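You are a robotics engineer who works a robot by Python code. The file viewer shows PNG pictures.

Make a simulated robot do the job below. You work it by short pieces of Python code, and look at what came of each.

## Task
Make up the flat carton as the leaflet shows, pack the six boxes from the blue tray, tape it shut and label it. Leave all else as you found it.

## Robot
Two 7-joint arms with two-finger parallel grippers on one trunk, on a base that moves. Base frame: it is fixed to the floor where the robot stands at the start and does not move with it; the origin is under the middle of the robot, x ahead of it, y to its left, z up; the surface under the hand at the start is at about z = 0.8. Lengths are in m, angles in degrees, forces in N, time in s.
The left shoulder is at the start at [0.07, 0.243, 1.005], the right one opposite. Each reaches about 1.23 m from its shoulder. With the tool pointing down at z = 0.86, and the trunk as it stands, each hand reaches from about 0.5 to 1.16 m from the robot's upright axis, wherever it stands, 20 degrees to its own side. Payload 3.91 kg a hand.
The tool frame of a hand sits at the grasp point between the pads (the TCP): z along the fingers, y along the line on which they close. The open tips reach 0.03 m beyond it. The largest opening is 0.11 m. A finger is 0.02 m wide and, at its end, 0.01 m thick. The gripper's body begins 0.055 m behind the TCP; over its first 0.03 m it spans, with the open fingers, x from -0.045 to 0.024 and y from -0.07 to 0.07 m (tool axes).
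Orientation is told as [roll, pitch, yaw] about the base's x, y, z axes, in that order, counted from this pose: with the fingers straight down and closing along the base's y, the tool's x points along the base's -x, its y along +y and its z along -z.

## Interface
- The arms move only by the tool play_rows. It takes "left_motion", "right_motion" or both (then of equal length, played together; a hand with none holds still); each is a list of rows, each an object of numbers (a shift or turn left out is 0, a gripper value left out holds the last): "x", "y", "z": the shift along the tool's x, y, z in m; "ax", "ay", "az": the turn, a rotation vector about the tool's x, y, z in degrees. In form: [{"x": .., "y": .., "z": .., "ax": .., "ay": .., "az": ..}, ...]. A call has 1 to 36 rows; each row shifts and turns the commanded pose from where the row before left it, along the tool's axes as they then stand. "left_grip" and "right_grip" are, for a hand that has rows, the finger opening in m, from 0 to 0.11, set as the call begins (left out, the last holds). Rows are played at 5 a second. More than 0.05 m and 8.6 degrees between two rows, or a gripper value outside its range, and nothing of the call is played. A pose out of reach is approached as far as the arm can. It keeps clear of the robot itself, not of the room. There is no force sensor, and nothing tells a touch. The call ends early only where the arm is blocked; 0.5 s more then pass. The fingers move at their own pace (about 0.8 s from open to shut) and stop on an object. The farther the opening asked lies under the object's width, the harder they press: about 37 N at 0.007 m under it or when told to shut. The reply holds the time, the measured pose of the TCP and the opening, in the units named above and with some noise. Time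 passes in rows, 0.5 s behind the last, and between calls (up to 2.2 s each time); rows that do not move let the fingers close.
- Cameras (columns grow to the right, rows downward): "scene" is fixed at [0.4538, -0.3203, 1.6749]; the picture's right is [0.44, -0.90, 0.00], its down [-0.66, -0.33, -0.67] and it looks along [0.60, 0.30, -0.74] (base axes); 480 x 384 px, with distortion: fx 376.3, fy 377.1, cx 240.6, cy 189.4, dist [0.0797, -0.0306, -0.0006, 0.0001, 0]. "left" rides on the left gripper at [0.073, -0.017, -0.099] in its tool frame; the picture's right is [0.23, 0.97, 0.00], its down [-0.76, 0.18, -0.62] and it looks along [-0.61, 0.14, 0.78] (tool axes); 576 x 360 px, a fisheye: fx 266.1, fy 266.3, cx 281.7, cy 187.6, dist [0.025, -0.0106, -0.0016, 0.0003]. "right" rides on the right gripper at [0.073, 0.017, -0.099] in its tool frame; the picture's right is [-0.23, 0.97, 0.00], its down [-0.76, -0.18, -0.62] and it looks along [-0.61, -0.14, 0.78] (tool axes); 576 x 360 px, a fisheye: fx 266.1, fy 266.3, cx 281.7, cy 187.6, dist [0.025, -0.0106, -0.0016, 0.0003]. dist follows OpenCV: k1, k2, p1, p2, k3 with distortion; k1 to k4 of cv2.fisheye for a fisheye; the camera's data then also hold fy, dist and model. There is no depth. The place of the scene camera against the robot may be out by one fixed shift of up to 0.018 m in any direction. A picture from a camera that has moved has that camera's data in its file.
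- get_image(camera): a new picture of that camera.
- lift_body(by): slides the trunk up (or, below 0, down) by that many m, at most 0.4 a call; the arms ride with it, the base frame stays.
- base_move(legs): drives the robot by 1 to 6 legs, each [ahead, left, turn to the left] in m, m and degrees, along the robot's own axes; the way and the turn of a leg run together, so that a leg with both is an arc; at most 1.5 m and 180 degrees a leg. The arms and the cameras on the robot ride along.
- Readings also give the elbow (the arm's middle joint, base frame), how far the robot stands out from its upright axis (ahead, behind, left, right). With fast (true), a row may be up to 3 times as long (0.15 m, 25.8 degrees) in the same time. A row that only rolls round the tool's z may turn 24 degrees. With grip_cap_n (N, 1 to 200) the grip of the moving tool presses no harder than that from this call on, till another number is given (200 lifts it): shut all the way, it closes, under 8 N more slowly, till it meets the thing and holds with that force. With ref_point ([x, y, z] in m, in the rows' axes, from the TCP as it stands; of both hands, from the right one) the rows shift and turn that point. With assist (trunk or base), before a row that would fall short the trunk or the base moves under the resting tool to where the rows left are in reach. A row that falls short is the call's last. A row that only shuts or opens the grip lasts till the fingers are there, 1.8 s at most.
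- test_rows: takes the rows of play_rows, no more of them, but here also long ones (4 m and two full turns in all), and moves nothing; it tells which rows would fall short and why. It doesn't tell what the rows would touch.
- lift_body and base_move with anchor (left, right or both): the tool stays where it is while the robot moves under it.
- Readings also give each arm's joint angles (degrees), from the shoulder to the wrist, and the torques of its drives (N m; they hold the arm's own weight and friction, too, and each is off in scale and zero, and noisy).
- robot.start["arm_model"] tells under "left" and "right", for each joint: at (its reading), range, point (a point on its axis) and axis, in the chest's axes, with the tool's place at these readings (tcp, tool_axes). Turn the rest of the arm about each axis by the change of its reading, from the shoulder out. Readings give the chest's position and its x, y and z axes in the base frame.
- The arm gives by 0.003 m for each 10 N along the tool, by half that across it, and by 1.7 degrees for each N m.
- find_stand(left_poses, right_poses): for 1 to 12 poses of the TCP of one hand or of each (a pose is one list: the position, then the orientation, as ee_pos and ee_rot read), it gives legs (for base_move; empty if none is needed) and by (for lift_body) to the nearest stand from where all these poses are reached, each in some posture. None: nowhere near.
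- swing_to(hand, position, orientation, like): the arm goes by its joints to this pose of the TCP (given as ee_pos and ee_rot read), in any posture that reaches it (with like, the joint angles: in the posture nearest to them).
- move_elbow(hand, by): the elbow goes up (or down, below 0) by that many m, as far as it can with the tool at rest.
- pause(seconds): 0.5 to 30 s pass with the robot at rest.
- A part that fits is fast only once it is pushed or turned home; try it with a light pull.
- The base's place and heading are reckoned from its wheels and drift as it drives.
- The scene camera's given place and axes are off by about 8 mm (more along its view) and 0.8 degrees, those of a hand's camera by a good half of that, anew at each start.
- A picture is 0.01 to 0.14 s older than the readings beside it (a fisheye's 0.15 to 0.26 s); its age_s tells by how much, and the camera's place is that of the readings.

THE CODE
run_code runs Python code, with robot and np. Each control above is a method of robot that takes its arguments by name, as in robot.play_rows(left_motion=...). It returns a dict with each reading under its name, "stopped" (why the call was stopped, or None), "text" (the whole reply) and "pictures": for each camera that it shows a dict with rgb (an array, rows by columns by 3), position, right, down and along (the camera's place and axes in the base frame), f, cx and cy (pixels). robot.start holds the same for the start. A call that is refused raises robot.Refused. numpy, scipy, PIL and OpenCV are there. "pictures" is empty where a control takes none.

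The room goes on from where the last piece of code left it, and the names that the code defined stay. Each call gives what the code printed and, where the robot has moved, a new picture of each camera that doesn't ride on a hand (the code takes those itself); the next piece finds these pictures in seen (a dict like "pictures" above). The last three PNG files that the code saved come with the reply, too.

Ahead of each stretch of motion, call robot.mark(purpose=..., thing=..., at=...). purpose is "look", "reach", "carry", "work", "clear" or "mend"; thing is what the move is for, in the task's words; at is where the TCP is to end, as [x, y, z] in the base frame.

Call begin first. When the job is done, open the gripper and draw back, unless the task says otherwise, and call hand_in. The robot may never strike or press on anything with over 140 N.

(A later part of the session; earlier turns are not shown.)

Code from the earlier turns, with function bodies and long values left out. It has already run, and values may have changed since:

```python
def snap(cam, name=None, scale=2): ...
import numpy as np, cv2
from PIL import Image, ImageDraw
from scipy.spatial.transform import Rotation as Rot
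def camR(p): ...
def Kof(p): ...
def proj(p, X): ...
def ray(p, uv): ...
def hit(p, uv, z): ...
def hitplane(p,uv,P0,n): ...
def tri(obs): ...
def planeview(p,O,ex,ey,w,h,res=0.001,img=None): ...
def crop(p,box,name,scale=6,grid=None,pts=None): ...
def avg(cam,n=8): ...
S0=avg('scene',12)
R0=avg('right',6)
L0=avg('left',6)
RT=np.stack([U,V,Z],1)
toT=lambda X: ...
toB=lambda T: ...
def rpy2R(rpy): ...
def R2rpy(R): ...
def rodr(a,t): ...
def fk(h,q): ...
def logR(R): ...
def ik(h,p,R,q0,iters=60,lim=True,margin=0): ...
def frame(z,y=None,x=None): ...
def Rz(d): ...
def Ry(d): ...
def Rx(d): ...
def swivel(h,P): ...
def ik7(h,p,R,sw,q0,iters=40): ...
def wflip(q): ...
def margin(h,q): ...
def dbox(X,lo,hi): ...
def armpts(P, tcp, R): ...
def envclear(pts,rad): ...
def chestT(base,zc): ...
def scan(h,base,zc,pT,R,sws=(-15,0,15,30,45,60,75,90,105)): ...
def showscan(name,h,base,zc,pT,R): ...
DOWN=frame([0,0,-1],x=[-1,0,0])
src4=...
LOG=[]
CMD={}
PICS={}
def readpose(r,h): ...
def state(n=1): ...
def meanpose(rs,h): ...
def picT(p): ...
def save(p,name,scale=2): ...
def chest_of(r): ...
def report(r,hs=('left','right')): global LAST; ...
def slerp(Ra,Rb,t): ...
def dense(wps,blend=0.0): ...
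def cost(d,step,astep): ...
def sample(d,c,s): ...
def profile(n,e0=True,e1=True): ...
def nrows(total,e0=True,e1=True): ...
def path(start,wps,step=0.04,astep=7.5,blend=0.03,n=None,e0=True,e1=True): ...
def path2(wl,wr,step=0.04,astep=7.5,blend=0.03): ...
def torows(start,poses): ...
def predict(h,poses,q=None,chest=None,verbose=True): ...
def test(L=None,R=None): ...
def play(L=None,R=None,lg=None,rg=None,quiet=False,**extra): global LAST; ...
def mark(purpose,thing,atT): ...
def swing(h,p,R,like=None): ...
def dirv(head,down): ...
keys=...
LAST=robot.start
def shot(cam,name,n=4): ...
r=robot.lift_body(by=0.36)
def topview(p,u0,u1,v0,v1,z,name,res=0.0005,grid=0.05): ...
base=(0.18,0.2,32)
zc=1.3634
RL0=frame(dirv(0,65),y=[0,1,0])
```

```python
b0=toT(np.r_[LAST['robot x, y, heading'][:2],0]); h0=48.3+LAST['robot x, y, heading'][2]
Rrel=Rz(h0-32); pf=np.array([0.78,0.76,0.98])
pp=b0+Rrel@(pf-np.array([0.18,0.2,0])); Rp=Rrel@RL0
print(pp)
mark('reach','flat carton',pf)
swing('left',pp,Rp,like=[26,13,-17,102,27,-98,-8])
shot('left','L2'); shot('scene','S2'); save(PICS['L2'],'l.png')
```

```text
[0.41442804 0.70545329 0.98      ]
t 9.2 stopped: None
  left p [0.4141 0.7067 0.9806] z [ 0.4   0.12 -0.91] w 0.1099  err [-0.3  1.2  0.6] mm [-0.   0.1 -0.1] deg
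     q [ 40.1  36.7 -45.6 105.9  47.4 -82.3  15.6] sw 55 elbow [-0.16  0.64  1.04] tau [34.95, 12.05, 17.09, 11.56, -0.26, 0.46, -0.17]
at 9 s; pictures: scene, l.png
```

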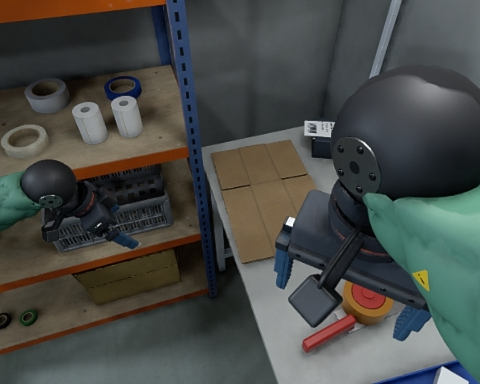

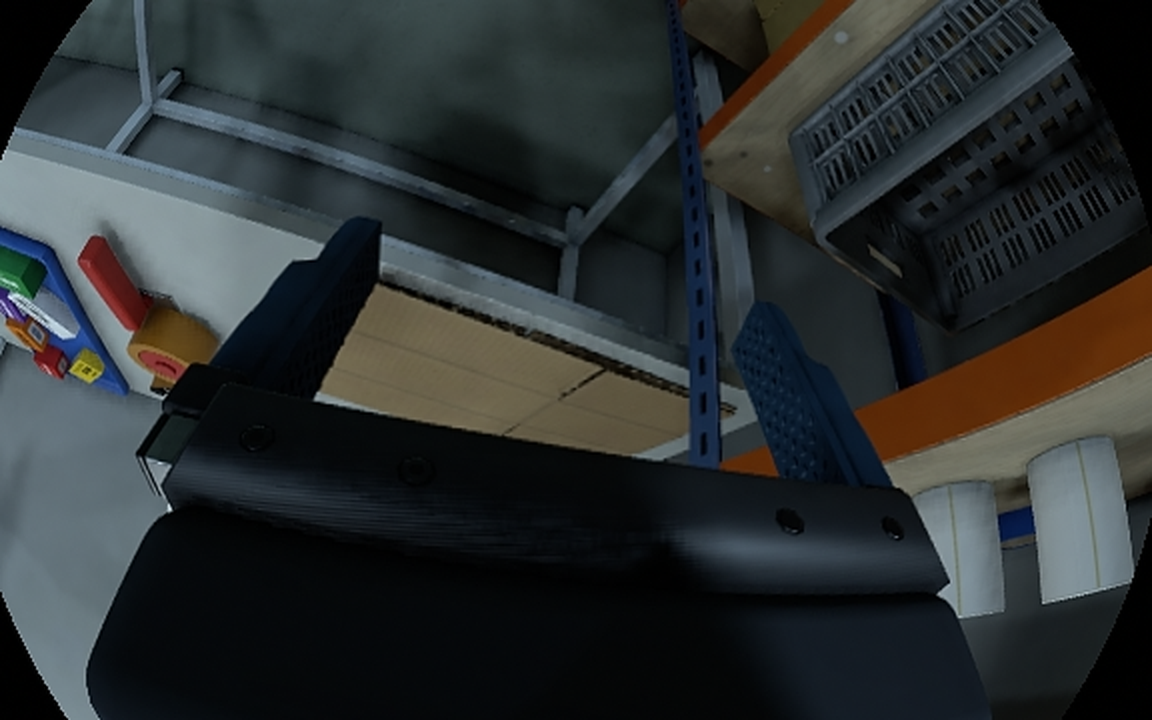

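```python
crop(PICS['L2'],(180,110,380,230),'a.png',7,grid=10)
r=robot.move_elbow(hand='left',by=-0.13); report(r,['left']); print(r['text'])
```

```text
t 11.0 stopped: None
  left p [0.4137 0.7069 0.9801] z [ 0.4   0.12 -0.91] w 0.1099  err [-0.8  1.5  0.1] mm [-0.1  0.1 -0.1] deg
     q [ 25.2  14.8 -17.1 105.8  28.  -99.2  -6.3] sw 21 elbow [-0.06  0.49  0.9 ] tau [32.75, 5.97, 9.12, 15.38, -0.25, 0.66, -0.16]
time_s: 11.0
left_ee_pos: [0.803, 0.1614, 0.9801]
left_ee_rot: [-0.1, -24.9, -32.0]
left_gripper_width: 0.1099
left_joint angles: [25.2, 14.8, -17.1, 105.8, 28.0, -99.2, -6.3]
left_joint torques: [32.75, 5.97, 9.12, 15.38, -0.25, 0.66, -0.16]
left_elbow: [0.3255, 0.3704, 0.904]
right_ee_pos: [0.6636, -0.3289, 1.3184]
right_ee_rot: [0.1, 0.0, 0.0]
right_gripper_width: 0.1099
right_joint angles: [76.2, 58.7, -55.1, 117.3, -86.1, 113.6, -122.9]
right_joint torques: [26.97, 8.92, 15.01, -0.06, 0.06, -0.01, 0.0]
right_elbow: [0.3716, -0.6888, 1.313]
trunk travel left (down, up): [-0.81, 0.13]
robot x, y, heading: [-0.0029, 0.0015, 0.1]
stands out: [0.855, 0.27, 0.45, 0.788]
chest position: [0.0115, -0.0035, 1.3644]
chest axes: [[1.0, 0.0001, -0.0086], [-0.0001, 1.0, 0.0021], [0.0086, -0.0021, 1.0]]
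at 11 s; pictures: scene, a.png
```

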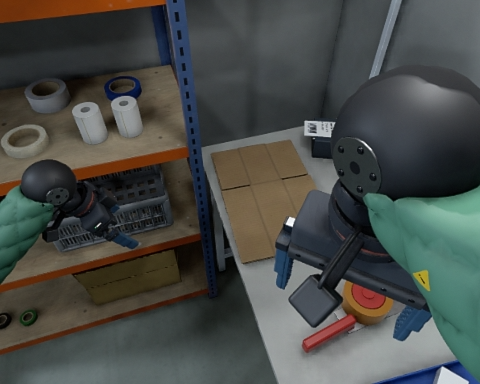

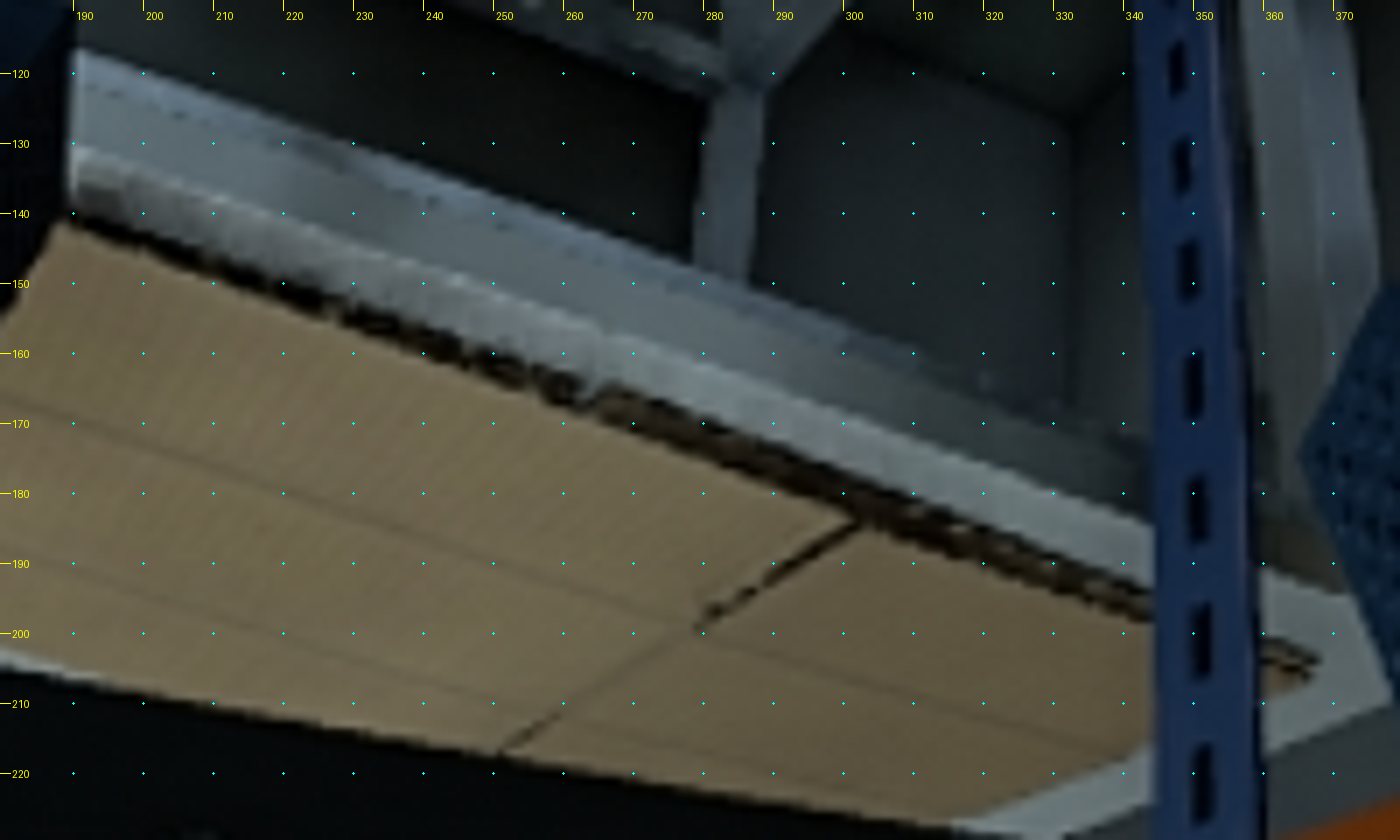

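```python
r=robot.base_move(legs=[[0.269,0.035,-16.4]]); CMD.clear(); report(r); print(r['text'])
for h in ('left','right'): CMD[h]=readpose(r,h)
print('base T',toT(np.r_[r['robot x, y, heading'][:2],0]),48.3+r['robot x, y, heading'][2])
shot('left','L3'); shot('right','R3'); shot('scene','S3'); save(PICS['L3'],'l.png'); save(PICS['R3'],'r.png')
print({k:v for k,v in PICS['S3'].items() if k in('position','along')})
```

```text
t 14.3 stopped: None
  left p [0.7698 0.7657 0.9823] z [ 0.42  0.01 -0.91] w 0.1099 
     q [ 25.2  14.9 -17.1 106.   27.9 -99.3  -6.2] sw 21 elbow [0.26 0.69 0.91] tau [32.34, 5.81, 9.07, 15.05, -0.08, 0.6, -0.22]
  right p [0.9159 0.2771 1.3195] z [ 0.  0. -1.] w 0.1099 
     q [  76.2   58.9  -55.   117.4  -86.   113.6 -122.8] sw 70 elbow [ 0.87 -0.18  1.31] tau [27.16, 8.82, 16.07, -0.52, 0.03, 0.08, 0.13]
time_s: 14.3
left_ee_pos: [1.0838, -0.0654, 0.9823]
left_ee_rot: [0.1, -24.9, -47.7]
left_gripper_width: 0.1099
left_joint angles: [25.2, 14.9, -17.1, 106.0, 27.9, -99.3, -6.2]
left_joint torques: [32.34, 5.81, 9.07, 15.05, -0.08, 0.6, -0.22]
left_elbow: [0.6834, 0.2641, 0.9051]
right_ee_pos: [0.8162, -0.4995, 1.3195]
right_ee_rot: [0.0, 0.0, -15.7]
right_gripper_width: 0.1099
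right_joint angles: [76.2, 58.9, -55.0, 117.4, -86.0, 113.6, -122.8]
right_joint torques: [27.16, 8.82, 16.07, -0.52, 0.03, 0.08, 0.13]
right_elbow: [0.44, -0.7682, 1.3112]
trunk travel left (down, up): [-0.81, 0.13]
robot x, y, heading: [0.2646, -0.0046, -15.6]
stands out: [0.853, 0.27, 0.45, 0.789]
chest position: [0.279, -0.0094, 1.3637]
chest axes: [[0.9628, -0.2699, -0.008], [0.2699, 0.9629, 0.0023], [0.0071, -0.0044, 1.0]]
base T [0.17945449 0.1945004  0.        ] 32.699999999999996
{'position': array([0.54109627, 0.12582579, 1.6749    ]), 'along': array([ 0.17814047,  0.64713405, -0.74127154])}
at 14 s; pictures: scene, l.png, r.png
```

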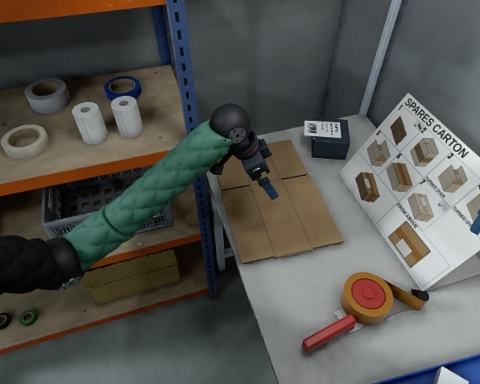

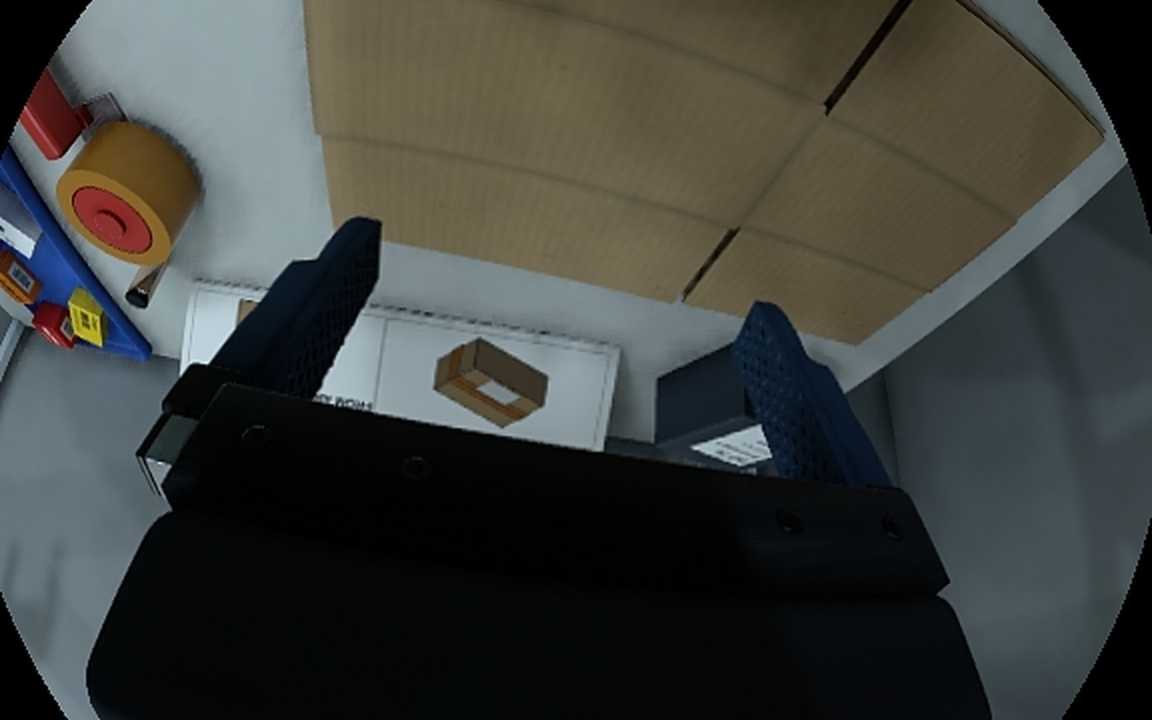

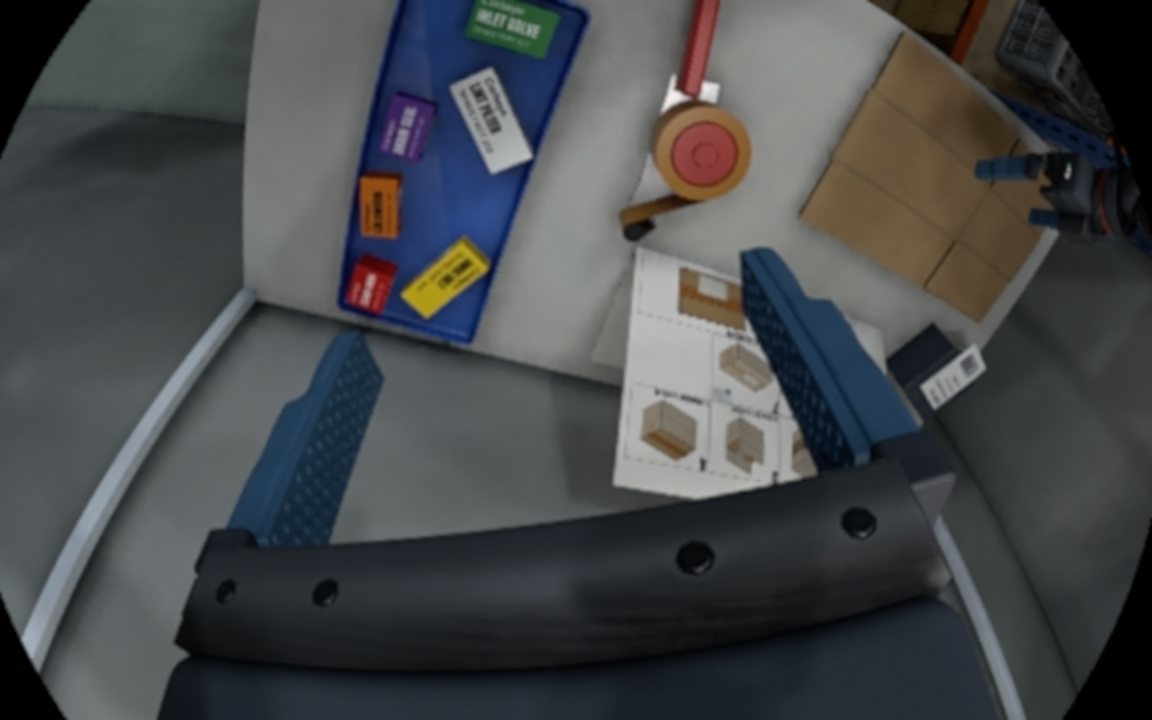

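```python
def montage(items,name,half=12,zoom=8,cols=6):
    W=(2*half+1)*zoom; rows=int(np.ceil(len(items)/cols))
    M=Image.new('RGB',(cols*(W+4),rows*(W+16)),(0,0,0)); d=ImageDraw.Draw(M)
    for k,(lab,p,uv) in enumerate(items):
        cu,cv_=int(round(uv[0])),int(round(uv[1]))
        im=Image.fromarray(p['rgb']).crop((cu-half,cv_-half,cu+half+1,cv_+half+1))
        a=np.asarray(im).astype(float); lo,hi=np.percentile(a,0.5),np.percentile(a,99.5); a=np.clip((a-lo)/max(hi-lo,40)*235+10,0,255)
        im=Image.fromarray(a.astype(np.uint8)).resize((W,W),Image.BICUBIC); dd=ImageDraw.Draw(im)
        for i in range(-half,half+1):
            for j in range(-half,half+1):
                if i%4==0 and j%4==0:
                    X=(i+half+0.5)*zoom;Y=(j+half+0.5)*zoom; dd.ellipse([X-1,Y-1,X+1,Y+1],fill=(255,0,0) if i==0 and j==0 else (0,255,255))
        X=(uv[0]-cu+half+0.5)*zoom;Y=(uv[1]-cv_+half+0.5)*zoom; dd.ellipse([X-5,Y-5,X+5,Y+5],outline=(255,0,255))
        x=(k%cols)*(W+4); y=(k//cols)*(W+16); M.paste(im,(x,y+14)); d.text((x,y+1),'%s (%d,%d)'%(lab,cu,cv_),fill=(255,255,0))
    M.save(name)
OBS={
'S0':dict(cFL=(210,153),cBL=(289.5,138.5),cBR=(343.3,240.3),cFR=(241,262.7),sFo=(221,190),sFi=(249.5,184.5),sBi=(281.5,178.5),sBo=(307,173.5),nR1=(273,256.3),lfBL=(338.5,173),lfBR=(422.5,289.5),lfTL=(408,92.5),hub=(368,292),rol=(422.8,295.3),lb1=(303.5,120.3),lb2=(339.4,121.5),lb3=(340.8,137.5),lb4=(303.5,135.3),r1=(85.5,109.5),r2=(123.5,103)),
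'L0':dict(cFR=(25.0,131.7),sBo=(63,254.5),sBi=(74.5,248.5),nR1=(11.7,152.3),lfBL=(49.5,255.5)),
'L1':dict(cFR=(118,70.5),cBR=(68.5,119.5),lfBR=(28,101),lfTL=(51.5,243),hub=(35,82),rol=(19,95),r1=(297,190.5),r2=(257.5,207.5)),
'L2':dict(cFL=(366,206.5),sFo=(302,184.5),sFi=(279,199),sBi=(251,217),hub=(81,181)),
'L3':dict(cFL=(550,68),cBL=(428.5,172.5),sFi=(413.5,54),sBi=(368,114.5),sBo=(341.5,149.5),lfBL=(310.5,174),lfBR=(96,141),hub=(55,110),rol=(68,149)),
'R1':dict(cBR=(318.5,188.5),sBo=(372.5,221.5),sBi=(390.5,208),cBL=(403,238),lfBR=(245,188),hub=(276,163),rol=(244,185)),
'R3':dict(cFR=(452,15.5),cBR=(400,108),cBL=(490,160.5),sBo=(463,144),sBi=(478,120),lfBR=(318.5,123),lfTR=(307,242),hub=(353,77),rol=(316,116),lb1=(492.5,182),lb2=(467.5,204.5),lb3=(460,191.5),lb4=(486.5,173)),
}
items=[(pn+' '+k,PICS[pn],uv) for pn,o in OBS.items() for k,uv in o.items()]
montage(items[:30],'a.png'); montage(items[30:54],'b.png'); montage(items[54:],'c.png')
```

```text
at 14 s; pictures: a.png, b.png, c.png
```

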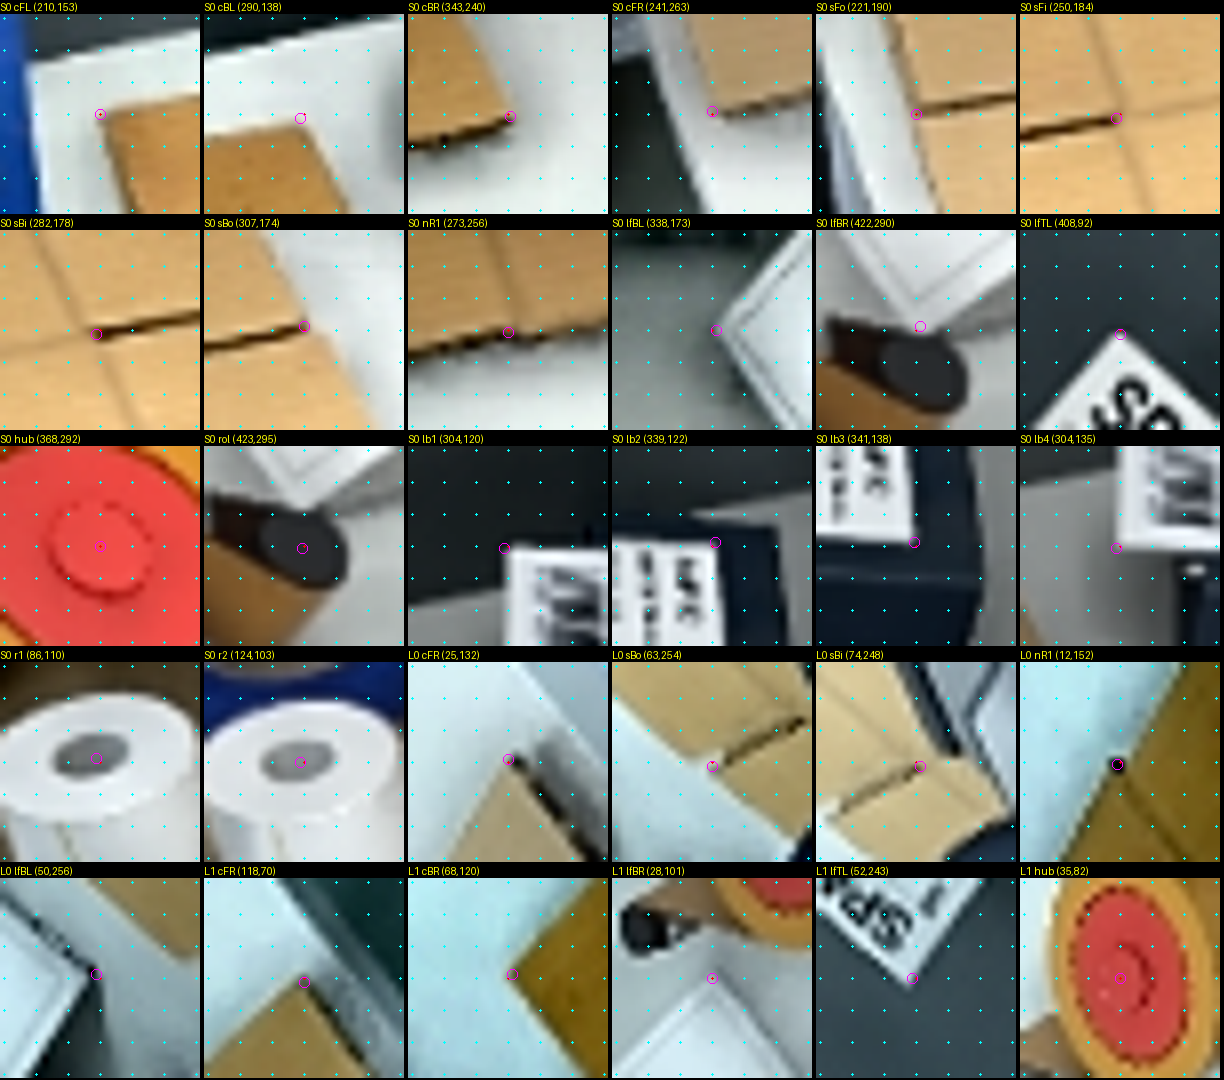

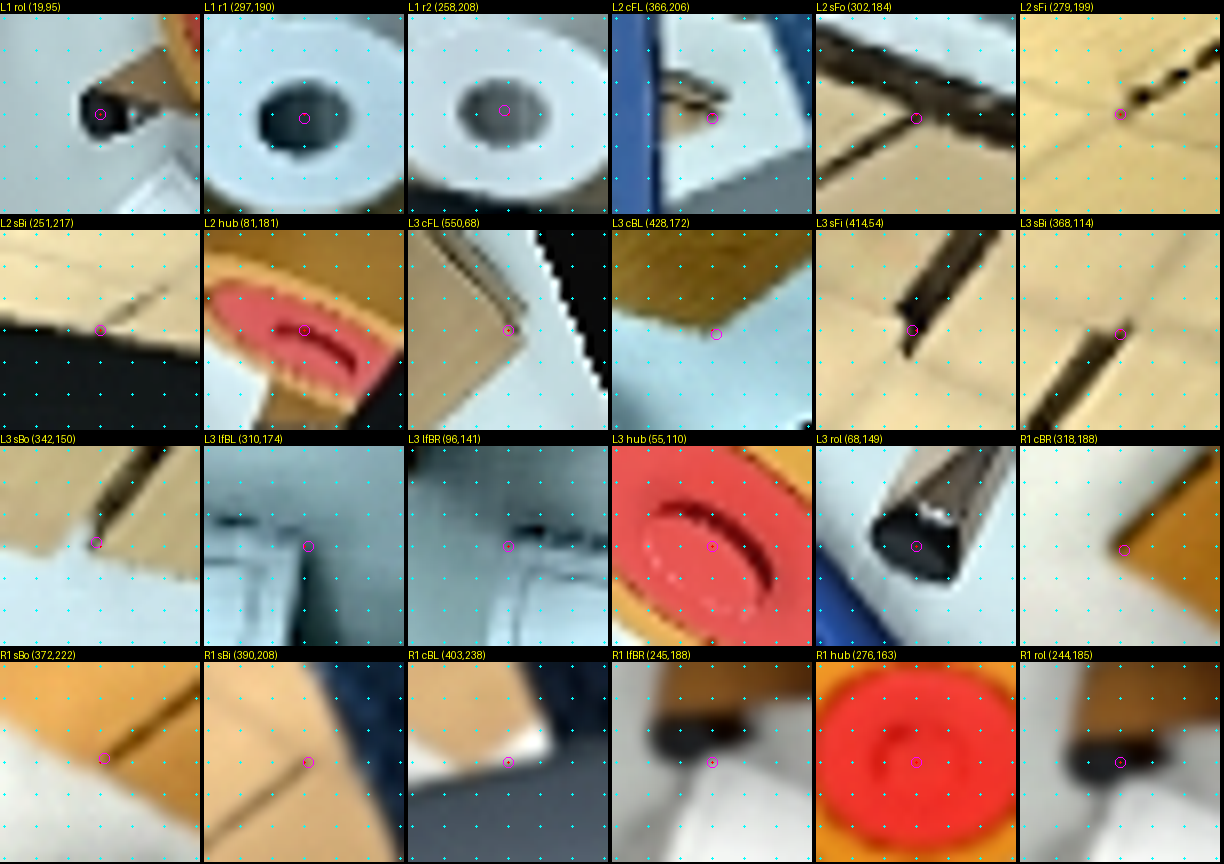

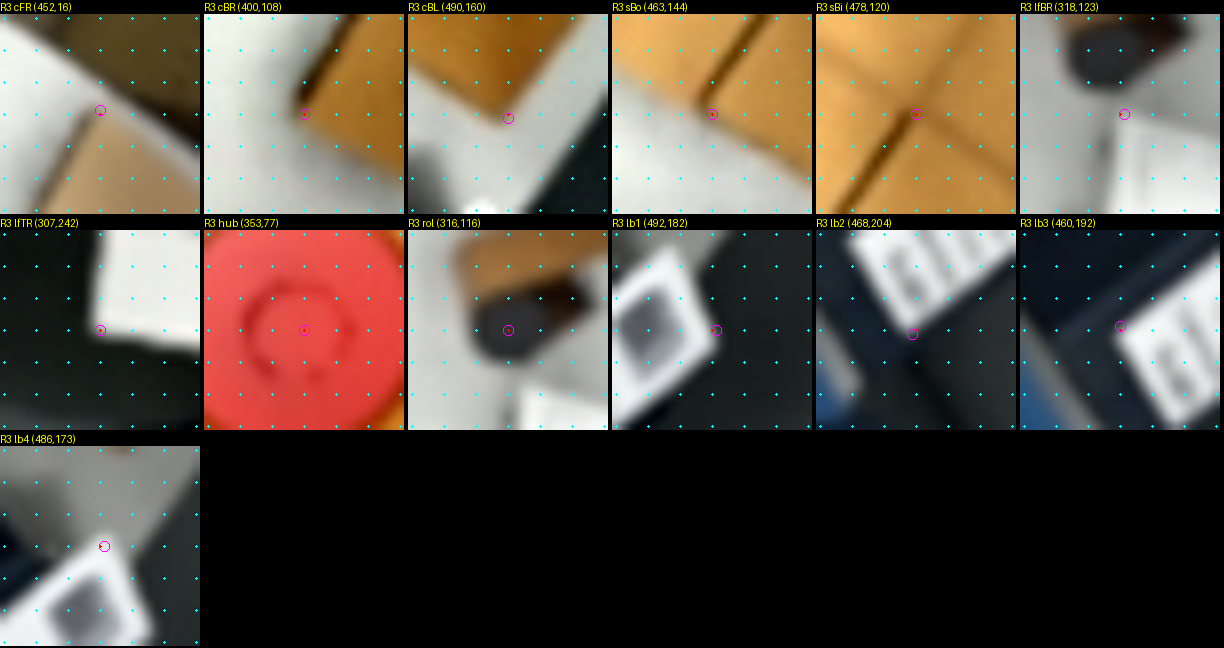

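```python
OBS['S0'].update(cFL=(210,153.3),cBL=(290,138.7),cBR=(343.3,240.2),cFR=(241.3,262.7),sFo=(221.2,190),sFi=(249.8,184.4),sBi=(281.4,178.6),sBo=(307.2,173.5),lfBL=(338.4,173.2),lfBR=(422.2,290.3),lfTL=(408.1,92.0),hub=(368.1,292.3),rol=(423.1,295.2),r1=(84.9,109.2),r2=(123.2,102.8))
OBS['L0'].update(sBo=(63.5,254.6),sBi=(74.2,248.6))
OBS['L1'].update(cFR=(118,70.4),cBR=(68,119.8),lfBR=(28.2,100.7),lfTL=(51.2,244),hub=(34.4,82.2),rol=(18.8,95.5),r1=(297,190.5),r2=(257.4,207.9))
OBS['L2'].update(cFL=(366.5,206),sFo=(302.3,184.3),sFi=(279.3,198.8),hub=(82,183)); OBS['L2'].pop('sBi')
OBS['L3'].update(cFL=(551.8,69.3),cBL=(428.2,172.7),sFi=(413,54.5),sBi=(367.8,114.2),sBo=(341.3,149),lfBL=(309.3,173.8),lfBR=(96,142),hub=(53.6,112),rol=(67.3,150.7))
OBS['R1'].update(cBR=(317.6,188.6),sBo=(372,222.3),sBi=(390,208),lfBR=(245.6,187.6),hub=(275.8,163.6),rol=(241.5,185)); OBS['R1'].pop('cBL')
OBS['R3'].update(cFR=(451.5,15.2),cBR=(399.2,108.6),cBL=(489,161.4),sBo=(461.6,143.4),sBi=(477.2,120),lfBR=(317.6,123),lfTR=(305.8,242.2),hub=(352.4,77.3),rol=(316,116.3),lb1=(492.2,183.5),lb2=(467.2,204.7),lb3=(459.4,192.6),lb4=(486.6,171.3))
OBS['R3'].pop('lfTR')
def toolpts(p,h,X):
    pp,R=p['poses'][h]; return np.asarray(X)@R.T+pp
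ims=[]
for nm,h in (('L1','left'),('R1','right')):
    p=PICS[nm]; pp,R=p['poses'][h]
    print(nm,R.T@(p['position']-pp), (R.T@camR(p)).T.round(3))
    for s in (-1,1):
        X=[[x,s*y,z] for x in (-0.01,0.01) for y in (0.055,0.065) for z in (0.03,0.0)]
        uv=proj(p,toolpts(p,h,X)); c=uv.mean(0).astype(int)
        q=dict(p); q['rgb']=np.clip((p['rgb']/255.)**0.6*255,0,255).astype(np.uint8)
        ims.append(crop(q,(c[0]-35,c[1]-35,c[0]+35,c[1]+40),None,9,grid=10,pts=uv))
        print(np.c_[X,uv].round(3))
M=Image.new('RGB',(1260,1350))
for i,im in enumerate(ims): M.paste(im,((i%2)*630,(i//2)*675))
M.save('a.png')
```

```text
L1 [ 0.07470101 -0.01676995 -0.09826977] [[ 0.225  0.974 -0.   ]
 [-0.763  0.176 -0.622]
 [-0.606  0.14   0.783]]
[[ -0.01   -0.055   0.03  184.233 149.616]
 [ -0.01   -0.055   0.    166.874 180.922]
 [ -0.01   -0.065   0.03  168.229 146.872]
 [ -0.01   -0.065   0.    148.486 177.441]
 [  0.01   -0.055   0.03  185.363 118.425]
 [  0.01   -0.055   0.    165.598 146.066]
 [  0.01   -0.065   0.03  168.261 115.785]
 [  0.01   -0.065   0.    145.634 142.731]]
[[ -0.01    0.055   0.03  362.864 183.5  ]
 [ -0.01    0.055   0.    375.333 217.276]
 [ -0.01    0.065   0.03  376.542 186.339]
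 [ -0.01    0.065   0.    390.496 219.702]
 [  0.01    0.055   0.03  375.824 157.264]
 [  0.01    0.055   0.    392.091 189.288]
 [  0.01    0.065   0.03  390.003 160.853]
 [  0.01    0.065   0.    407.811 192.655]]
R1 [ 0.0735      0.01907276 -0.09896686] [[-0.229  0.974  0.003]
 [-0.763 -0.177 -0.622]
 [-0.605 -0.144  0.783]]
[[ -0.01   -0.055   0.03  197.939 182.341]
 [ -0.01   -0.055   0.    184.993 215.741]
 [ -0.01   -0.065   0.03  184.428 185.213]
 [ -0.01   -0.065   0.    170.059 218.199]
 [  0.01   -0.055   0.03  184.837 156.167]
 [  0.01   -0.055   0.    168.069 187.762]
 [  0.01   -0.065   0.03  170.861 159.798]
 [  0.01   -0.065   0.    152.636 191.175]]
[[ -0.01    0.055   0.03  376.062 147.978]
 [ -0.01    0.055   0.    392.913 179.036]
 [ -0.01    0.065   0.03  392.188 145.189]
 [ -0.01    0.065   0.    411.512 175.524]
 [  0.01    0.055   0.03  374.512 116.611]
 [  0.01    0.055   0.    393.604 143.843]
 [  0.01    0.065   0.03  391.748 113.903]
 [  0.01    0.065   0.    413.817 140.449]]
at 14 s; pictures: a.png
```

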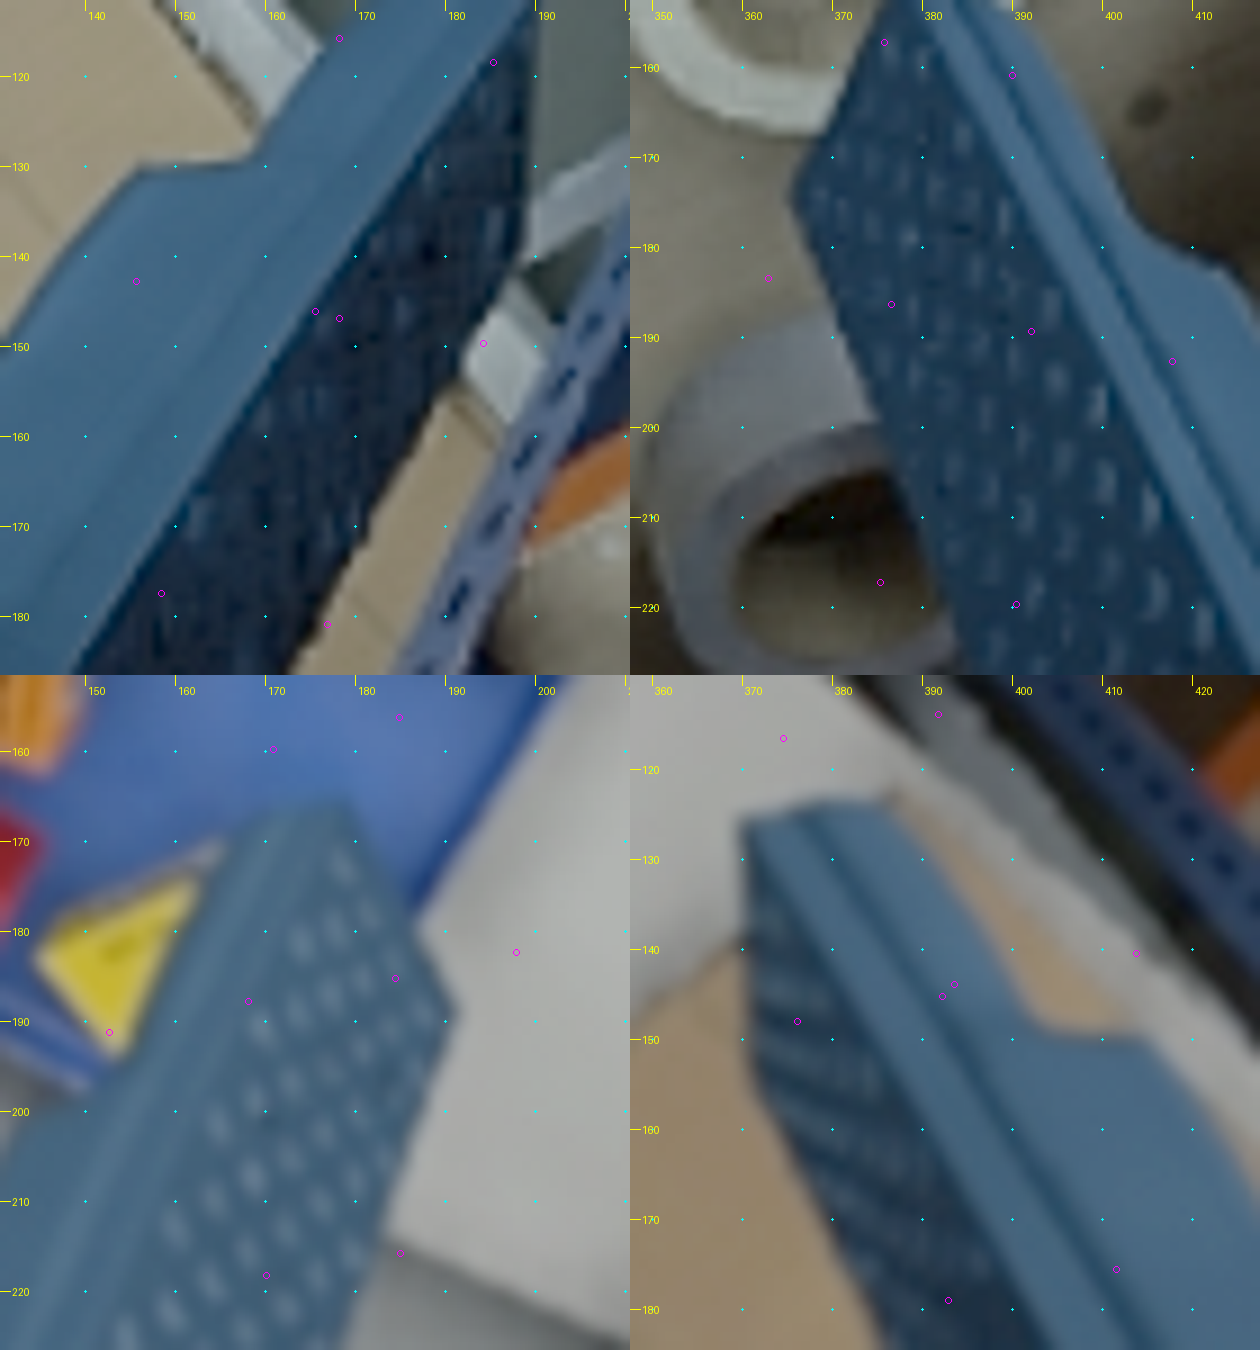

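```python
src5 = r'''
from scipy.optimize import least_squares
def mount(h):
    s=1 if h=='left' else -1; a=np.radians(13)*s; b=np.radians(38.5)
    right=np.array([np.sin(a),np.cos(a),0]); along=np.array([-np.sin(b)*np.cos(a),np.sin(b)*np.sin(a),np.cos(b)])
    return np.array([0.075*np.cos(a),-0.075*np.sin(a),-0.099]), np.stack([right,np.cross(along,right),along],1)
def withpose(p,pos,R):
    q=dict(p); q['position']=pos; q['right'],q['down'],q['along']=R[:,0],R[:,1],R[:,2]; return q
def corr(p,d,odo=None):
    R=camR(p); pos=p['position']+R@d[:3]; R=R@Rot.from_rotvec(d[3:6]).as_matrix()
    if odo is not None:
        Q=Rot.from_rotvec([0,0,odo[2]]).as_matrix(); c=np.array([0.18,0.2,0]); pos=Q@(pos-c)+c+np.r_[odo[:2],0]; R=Q@R
    return withpose(p,pos,R)
def toolfromcam(p):
    t,M=mount(p['cam']); R=camR(p)@M.T; return p['position']-R@t,R
'''
open('lib5.py','w').write(src5); exec(src5)
for nm in ('L0','L1','L2','L3','R0','R1','R3'):
    p=PICS[nm]; a,R=toolfromcam(p); b,R2=p['poses'][p['cam']]; print(nm,((a-b)*1000).round(1),np.degrees(logR(R@R2.T)).round(2))
TIPS={'left':[((1,-1),(190.3,111)),((-1,-1),(189,139.5)),((1,1),(377.5,150.5)),((-1,1),(365,174))],
      'right':[((1,-1),(179,165)),((-1,-1),(191.5,189)),((1,1),(369.7,125.7)),((-1,1),(371,155))]}
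SCR={'left':[(128.5,218.5),(208,235.5),(395,260.5),(446.5,264)],'right':[(113,296),(163,296),(348,279),(429,261)]}
items=[('tip',PICS['L1' if h=='left' else 'R1'],uv) for h in TIPS for _,uv in TIPS[h]]+[('scr',PICS['L1' if h=='left' else 'R1'],uv) for h in SCR for uv in SCR[h]]
montage(items,'a.png',half=12,zoom=10,cols=4)
```

```text
L0 [ 1.3 -1.4 -1.6] [ 0.12  0.09 -0.  ]
L1 [-1.2 -1.2 -0.8] [-0.01  0.02  0.01]
L2 [ 0.8 -2.1 -0.5] [0.02 0.01 0.11]
L3 [-0.3 -2.  -2. ] [-0.01 -0.07  0.18]
R0 [ 0.   1.6 -0.5] [-0.12 -0.19 -0.13]
R1 [-1.7  0.6 -0.1] [-0.16 -0.03 -0.21]
R3 [ 3.2  2.1 -0.1] [ 0.14 -0.02 -0.16]
at 14 s; pictures: a.png
```

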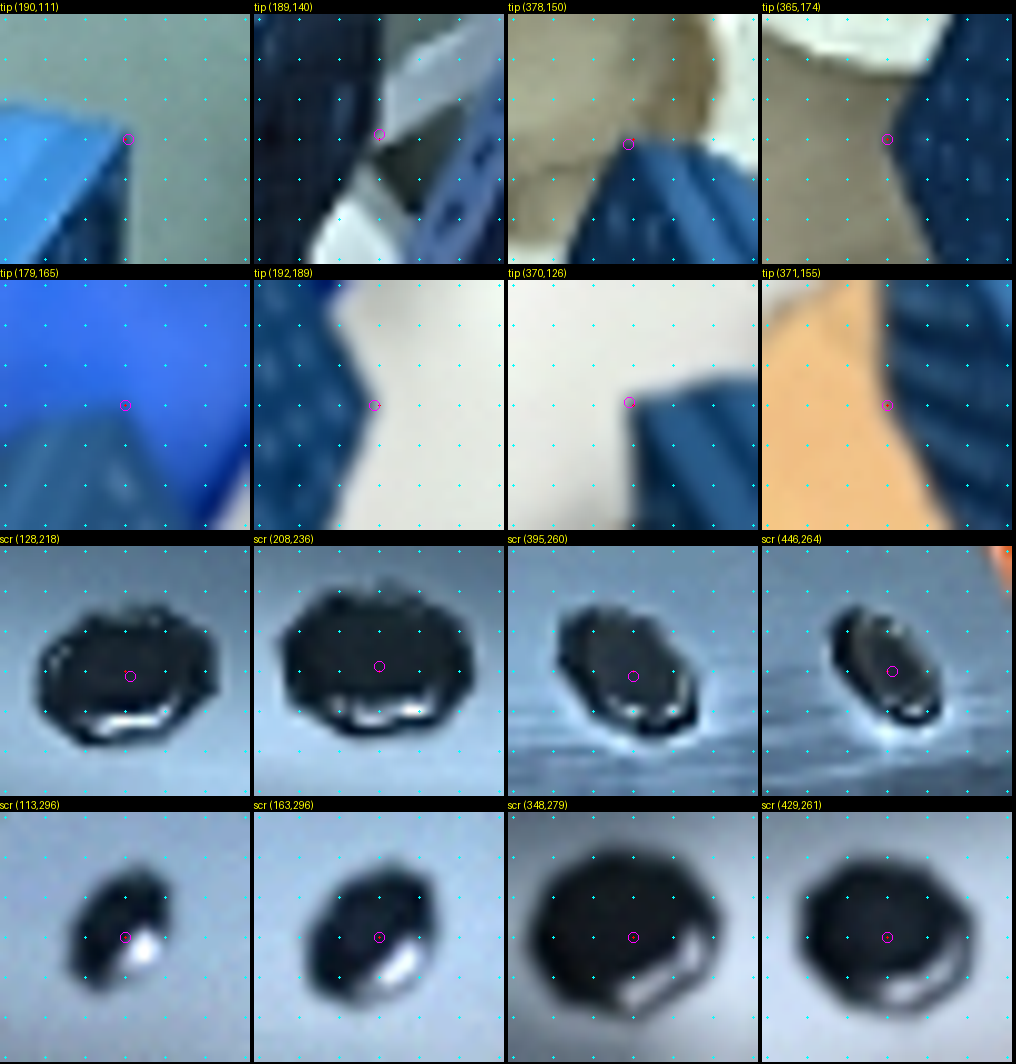

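```python
TIPS={'left':[((1,-1),(190.4,110.2)),((-1,-1),(189,139.8)),((1,1),(377.4,149.6)),((-1,1),(365,174))],
      'right':[((1,-1),(178.8,164.9)),((-1,-1),(191.7,189)),((1,1),(369.6,125.6)),((-1,1),(370.8,155))]}
SCR={'left':[(128.2,218.4),(207.8,235.0),(394.5,260.1),(445.9,263.4)],'right':[(112.6,295.3),(162.4,295.6),(347,278.4),(428.7,260.6)]}
EPOCH={'S0':None,'L0':0,'L1':0,'L2':0,'R0':0,'R1':0,'L3':1,'R3':1}
def bundle(OBS,EPOCH,cur,verbose=True):
    names=sorted({k for o in OBS.values() for k in o if sum(k in oo for oo in OBS.values())>=2})
    X0=np.array([tri([(PICS[pn],o[k]) for pn,o in OBS.items() if k in o])[0] for k in names])
    eps=sorted({e for e in EPOCH.values() if e is not None and e!=cur}); hp=[pn for pn in OBS if EPOCH[pn] is not None]
    def unpack(x):
        C={'scene':x[0:6],'left':x[6:12],'right':x[12:18]}; g=x[18:24]; i=24
        odo={e:x[i+3*k:i+3*k+3] for k,e in enumerate(eps)}; i+=3*len(eps)
        jit={pn:x[i+6*k:i+6*k+6] for k,pn in enumerate(hp)}; i+=6*len(hp)
        return C,g,odo,jit,x[i:].reshape(-1,3)
    def f(x,detail=False):
        C,g,odo,jit,X=unpack(x); r=[]; det={}
        for pn,o in OBS.items():
            p=PICS[pn]; q=corr(p,C[p['cam']]+jit.get(pn,0),odo.get(EPOCH[pn]))
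            ks=[k for k in o if k in names]
            e=proj(q,X[[names.index(k) for k in ks]])-np.array([o[k] for k in ks]); r.append(e.ravel()/0.5); det[pn]=dict(zip(ks,np.linalg.norm(e,axis=1).round(1)))
        for h in ('left','right'):
            t,M=mount(h); q=corr(withpose(PICS['L1'],t,M),C[h])
            P=[[a*g[0],b*0.055,g[1]] for (a,b),_ in TIPS[h]]+[[g[2],y,g[3]] for y in (-g[4],-g[5],g[5],g[4])]
            e=proj(q,P)-np.array([uv for _,uv in TIPS[h]]+SCR[h]); r.append(e.ravel()/0.6); det[h]=np.linalg.norm(e,axis=1).round(1)
            r.append(C[h]/np.r_[[0.004]*3,[0.008]*3])
        r.append(C['scene']/np.r_[[0.02]*3,[0.02]*3]); r.append((g[:2]-[0.01,0.03])/0.001); r.append((g[2:]-[0.024,-0.065,0.055,0.035])/[0.003,0.02,0.02,0.02])
        for e in eps: r.append(odo[e]/[0.01,0.01,0.02])
        for pn in hp: r.append(jit[pn]/np.r_[[0.001]*3,[0.002]*3])
        return det if detail else np.concatenate(r)
    x0=np.r_[np.zeros(18),[0.01,0.03,0.024,-0.065,0.055,0.035],np.zeros(3*len(eps)+6*len(hp)),X0.ravel()]
    s=least_squares(f,x0,loss='soft_l1',x_scale=0.01)
    C,g,odo,jit,X=unpack(s.x); sd=np.sqrt(np.diag(np.linalg.inv(s.jac.T@s.jac))); sX=unpack(sd)[4]
    if verbose:
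        for k,v in C.items(): print(k,(v[:3]*1000).round(1),np.degrees(v[3:]).round(2))
        print('g',g.round(4),'odo',odo)
        for k,v in f(s.x,True).items(): print(k,v if not isinstance(v,dict) else ' '.join('%s:%.1f'%kv for kv in v.items()))
        for k,x,e in zip(names,X,sX): print(k,x.round(4),(e*1000).round(1))
    return C,odo,dict(zip(names,X))
CAL,ODO,PTS=bundle(OBS,EPOCH,1)
```

```text
scene [ 5.  -0.3 22.6] [-0.4  -0.43  0.11]
left [-1.9  2.9 -2. ] [-0.28  0.12 -0.1 ]
right [ 3.3 -7.6 -0.1] [-0.72  0.55  0.21]
g [ 0.0095  0.0302  0.0228 -0.0626  0.045   0.0247] odo {0: array([0.00101896, 0.00108533, 0.0101536 ])}
S0 cFL:0.9 cBL:0.3 cBR:0.2 cFR:0.1 sFo:0.3 sFi:0.4 sBi:0.2 sBo:0.3 nR1:0.1 lfBL:0.1 lfBR:0.1 lfTL:0.1 hub:0.1 rol:0.1 lb1:0.0 lb2:0.1 lb3:0.1 lb4:0.2 r1:0.1 r2:0.0
L0 cFR:0.2 sBo:0.2 sBi:0.2 nR1:0.1 lfBL:0.6
L1 cFR:0.4 cBR:0.2 lfBR:0.3 lfTL:0.2 hub:1.1 rol:0.4 r1:0.1 r2:0.0
L2 cFL:0.3 sFo:0.1 sFi:0.3 hub:0.4
L3 cFL:0.3 cBL:0.1 sFi:0.2 sBi:0.2 sBo:0.2 lfBL:0.3 lfBR:0.5 hub:0.2 rol:0.2
R1 cBR:0.7 sBo:0.2 sBi:0.9 lfBR:0.7 hub:0.6 rol:0.6
R3 cFR:0.1 cBR:0.1 cBL:0.3 sBo:0.7 sBi:0.2 lfBR:1.1 hub:0.5 rol:0.3 lb1:0.0 lb2:0.1 lb3:0.1 lb4:0.2
left [0.1 0.2 0.2 0.4 0.2 0.1 0.2 0.1]
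right [0.2 0.2 0.1 0.1 0.4 0.1 0.2 0.2]
cBL [0.9685 1.058  0.8029] [3.4 4.3 3.7]
cBR [0.9588 0.6218 0.8111] [2.3 2.  3.4]
cFL [0.6904 1.0559 0.8077] [1.8 3.4 2.8]
cFR [0.6788 0.6289 0.809 ] [1.9 1.6 2.3]
hub [0.93   0.4535 0.8544] [1.8 1.4 1.9]
lb1 [1.0124 1.0624 0.8688] [ 4.6 10.7  8.4]
lb2 [1.116  1.0121 0.8795] [ 6.3 11.3  9.1]
lb3 [1.0896 0.9429 0.874 ] [5.6 9.7 8.7]
lb4 [0.9856 0.9929 0.8677] [4.2 9.4 7.9]
lfBL [1.0599 0.8625 0.801 ] [3.5 2.3 3.2]
lfBR [1.0801 0.4458 0.8048] [2.4 1.6 2.6]
lfTL [1.2096 0.8707 1.0618] [3.9 3.3 3.5]
nR1 [0.7629 0.6243 0.8109] [2.3 1.7 2.6]
r1 [0.3635 1.0624 1.0397] [2.3 4.3 4.7]
r2 [0.4634 1.0662 1.0397] [2.3 3.9 4. ]
rol [1.0454 0.4179 0.8525] [2.1 1.4 2.3]
sBi [0.8754 0.8804 0.8103] [2.3 2.  2.7]
sBo [0.9621 0.8817 0.8068] [2.7 2.1 2.8]
sFi [0.7735 0.8819 0.8121] [1.9 2.1 2.9]
sFo [0.6852 0.8828 0.8138] [2.6 2.6 2.9]
at 14 s; pictures: none, as the robot has not moved
```

```python
def cal(nm):
    p=PICS[nm]; e=EPOCH.get(nm,1)
    return corr(p,CAL[p['cam']],ODO.get(e) if p['cam']!='scene' else None)
Sc=cal('S0'); L2c=cal('L2'); L0c=cal('L0'); L1c=cal('L1')
for uv in [(202.5,150),(220,213),(239.5,273),(260,338)]: print('edge S',hit(Sc,uv,0.8).round(4))
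for uv in [(190,130.5),(265,155),(344,184),(370,194)]: print('edge L2',hit(L2c,uv,0.8).round(4))
for uv in [(120,0),(220,48),(300,93),(368,143)]: print('edge R0',hit(cal('R0'),uv,0.8).round(4))
def overlay(p,lines,name,scale=2,box=None,gamma=1.0):
    q=dict(p); 
    if gamma!=1: q['rgb']=np.clip((p['rgb']/255.)**gamma*255,0,255).astype(np.uint8)
    box=box or (0,0,p['rgb'].shape[1],p['rgb'].shape[0])
    im=crop(q,box,None,scale); d=ImageDraw.Draw(im)
    for ln in lines:
        col=(255,0,255)
        if isinstance(ln,tuple): ln,col=ln
        ln=np.array(ln,float)
        for a,b in zip(ln[:-1],ln[1:]):
            uv=proj(p,np.linspace(a,b,16)); 
            uv=uv[uv[:,0]>-900]
            if len(uv)>1: d.line([((u-box[0]+0.5)*scale,(v-box[1]+0.5)*scale) for u,v in uv],fill=col)
    if name: im.save(name)
    return im
# vertical edges of the post seen from several cameras -> bearing lines in the plan
crop(PICS['S0'],(160,60,230,220),'a.png',7,grid=10)
crop(PICS['L2'],(320,20,390,240),'b.png',6,grid=10)
crop(PICS['L1'],(150,60,260,215),'c.png',7,grid=10)
```

```text
edge S [0.6679 1.0862 0.8   ]
edge S [0.6636 0.8082 0.8   ]
edge S [0.6678 0.6064 0.8   ]
edge S [0.6701 0.4384 0.8   ]
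edge L2 [0.6656 0.6633 0.8   ]
edge L2 [0.6582 0.7917 0.8   ]
edge L2 [0.6537 0.9579 0.8   ]
edge L2 [0.6521 1.028  0.8   ]
edge R0 [0.689  0.1026 0.8   ]
edge R0 [0.6841 0.2181 0.8   ]
edge R0 [0.6782 0.3066 0.8   ]
edge R0 [0.677  0.4033 0.8   ]
at 14 s; pictures: a.png, b.png, c.png
```

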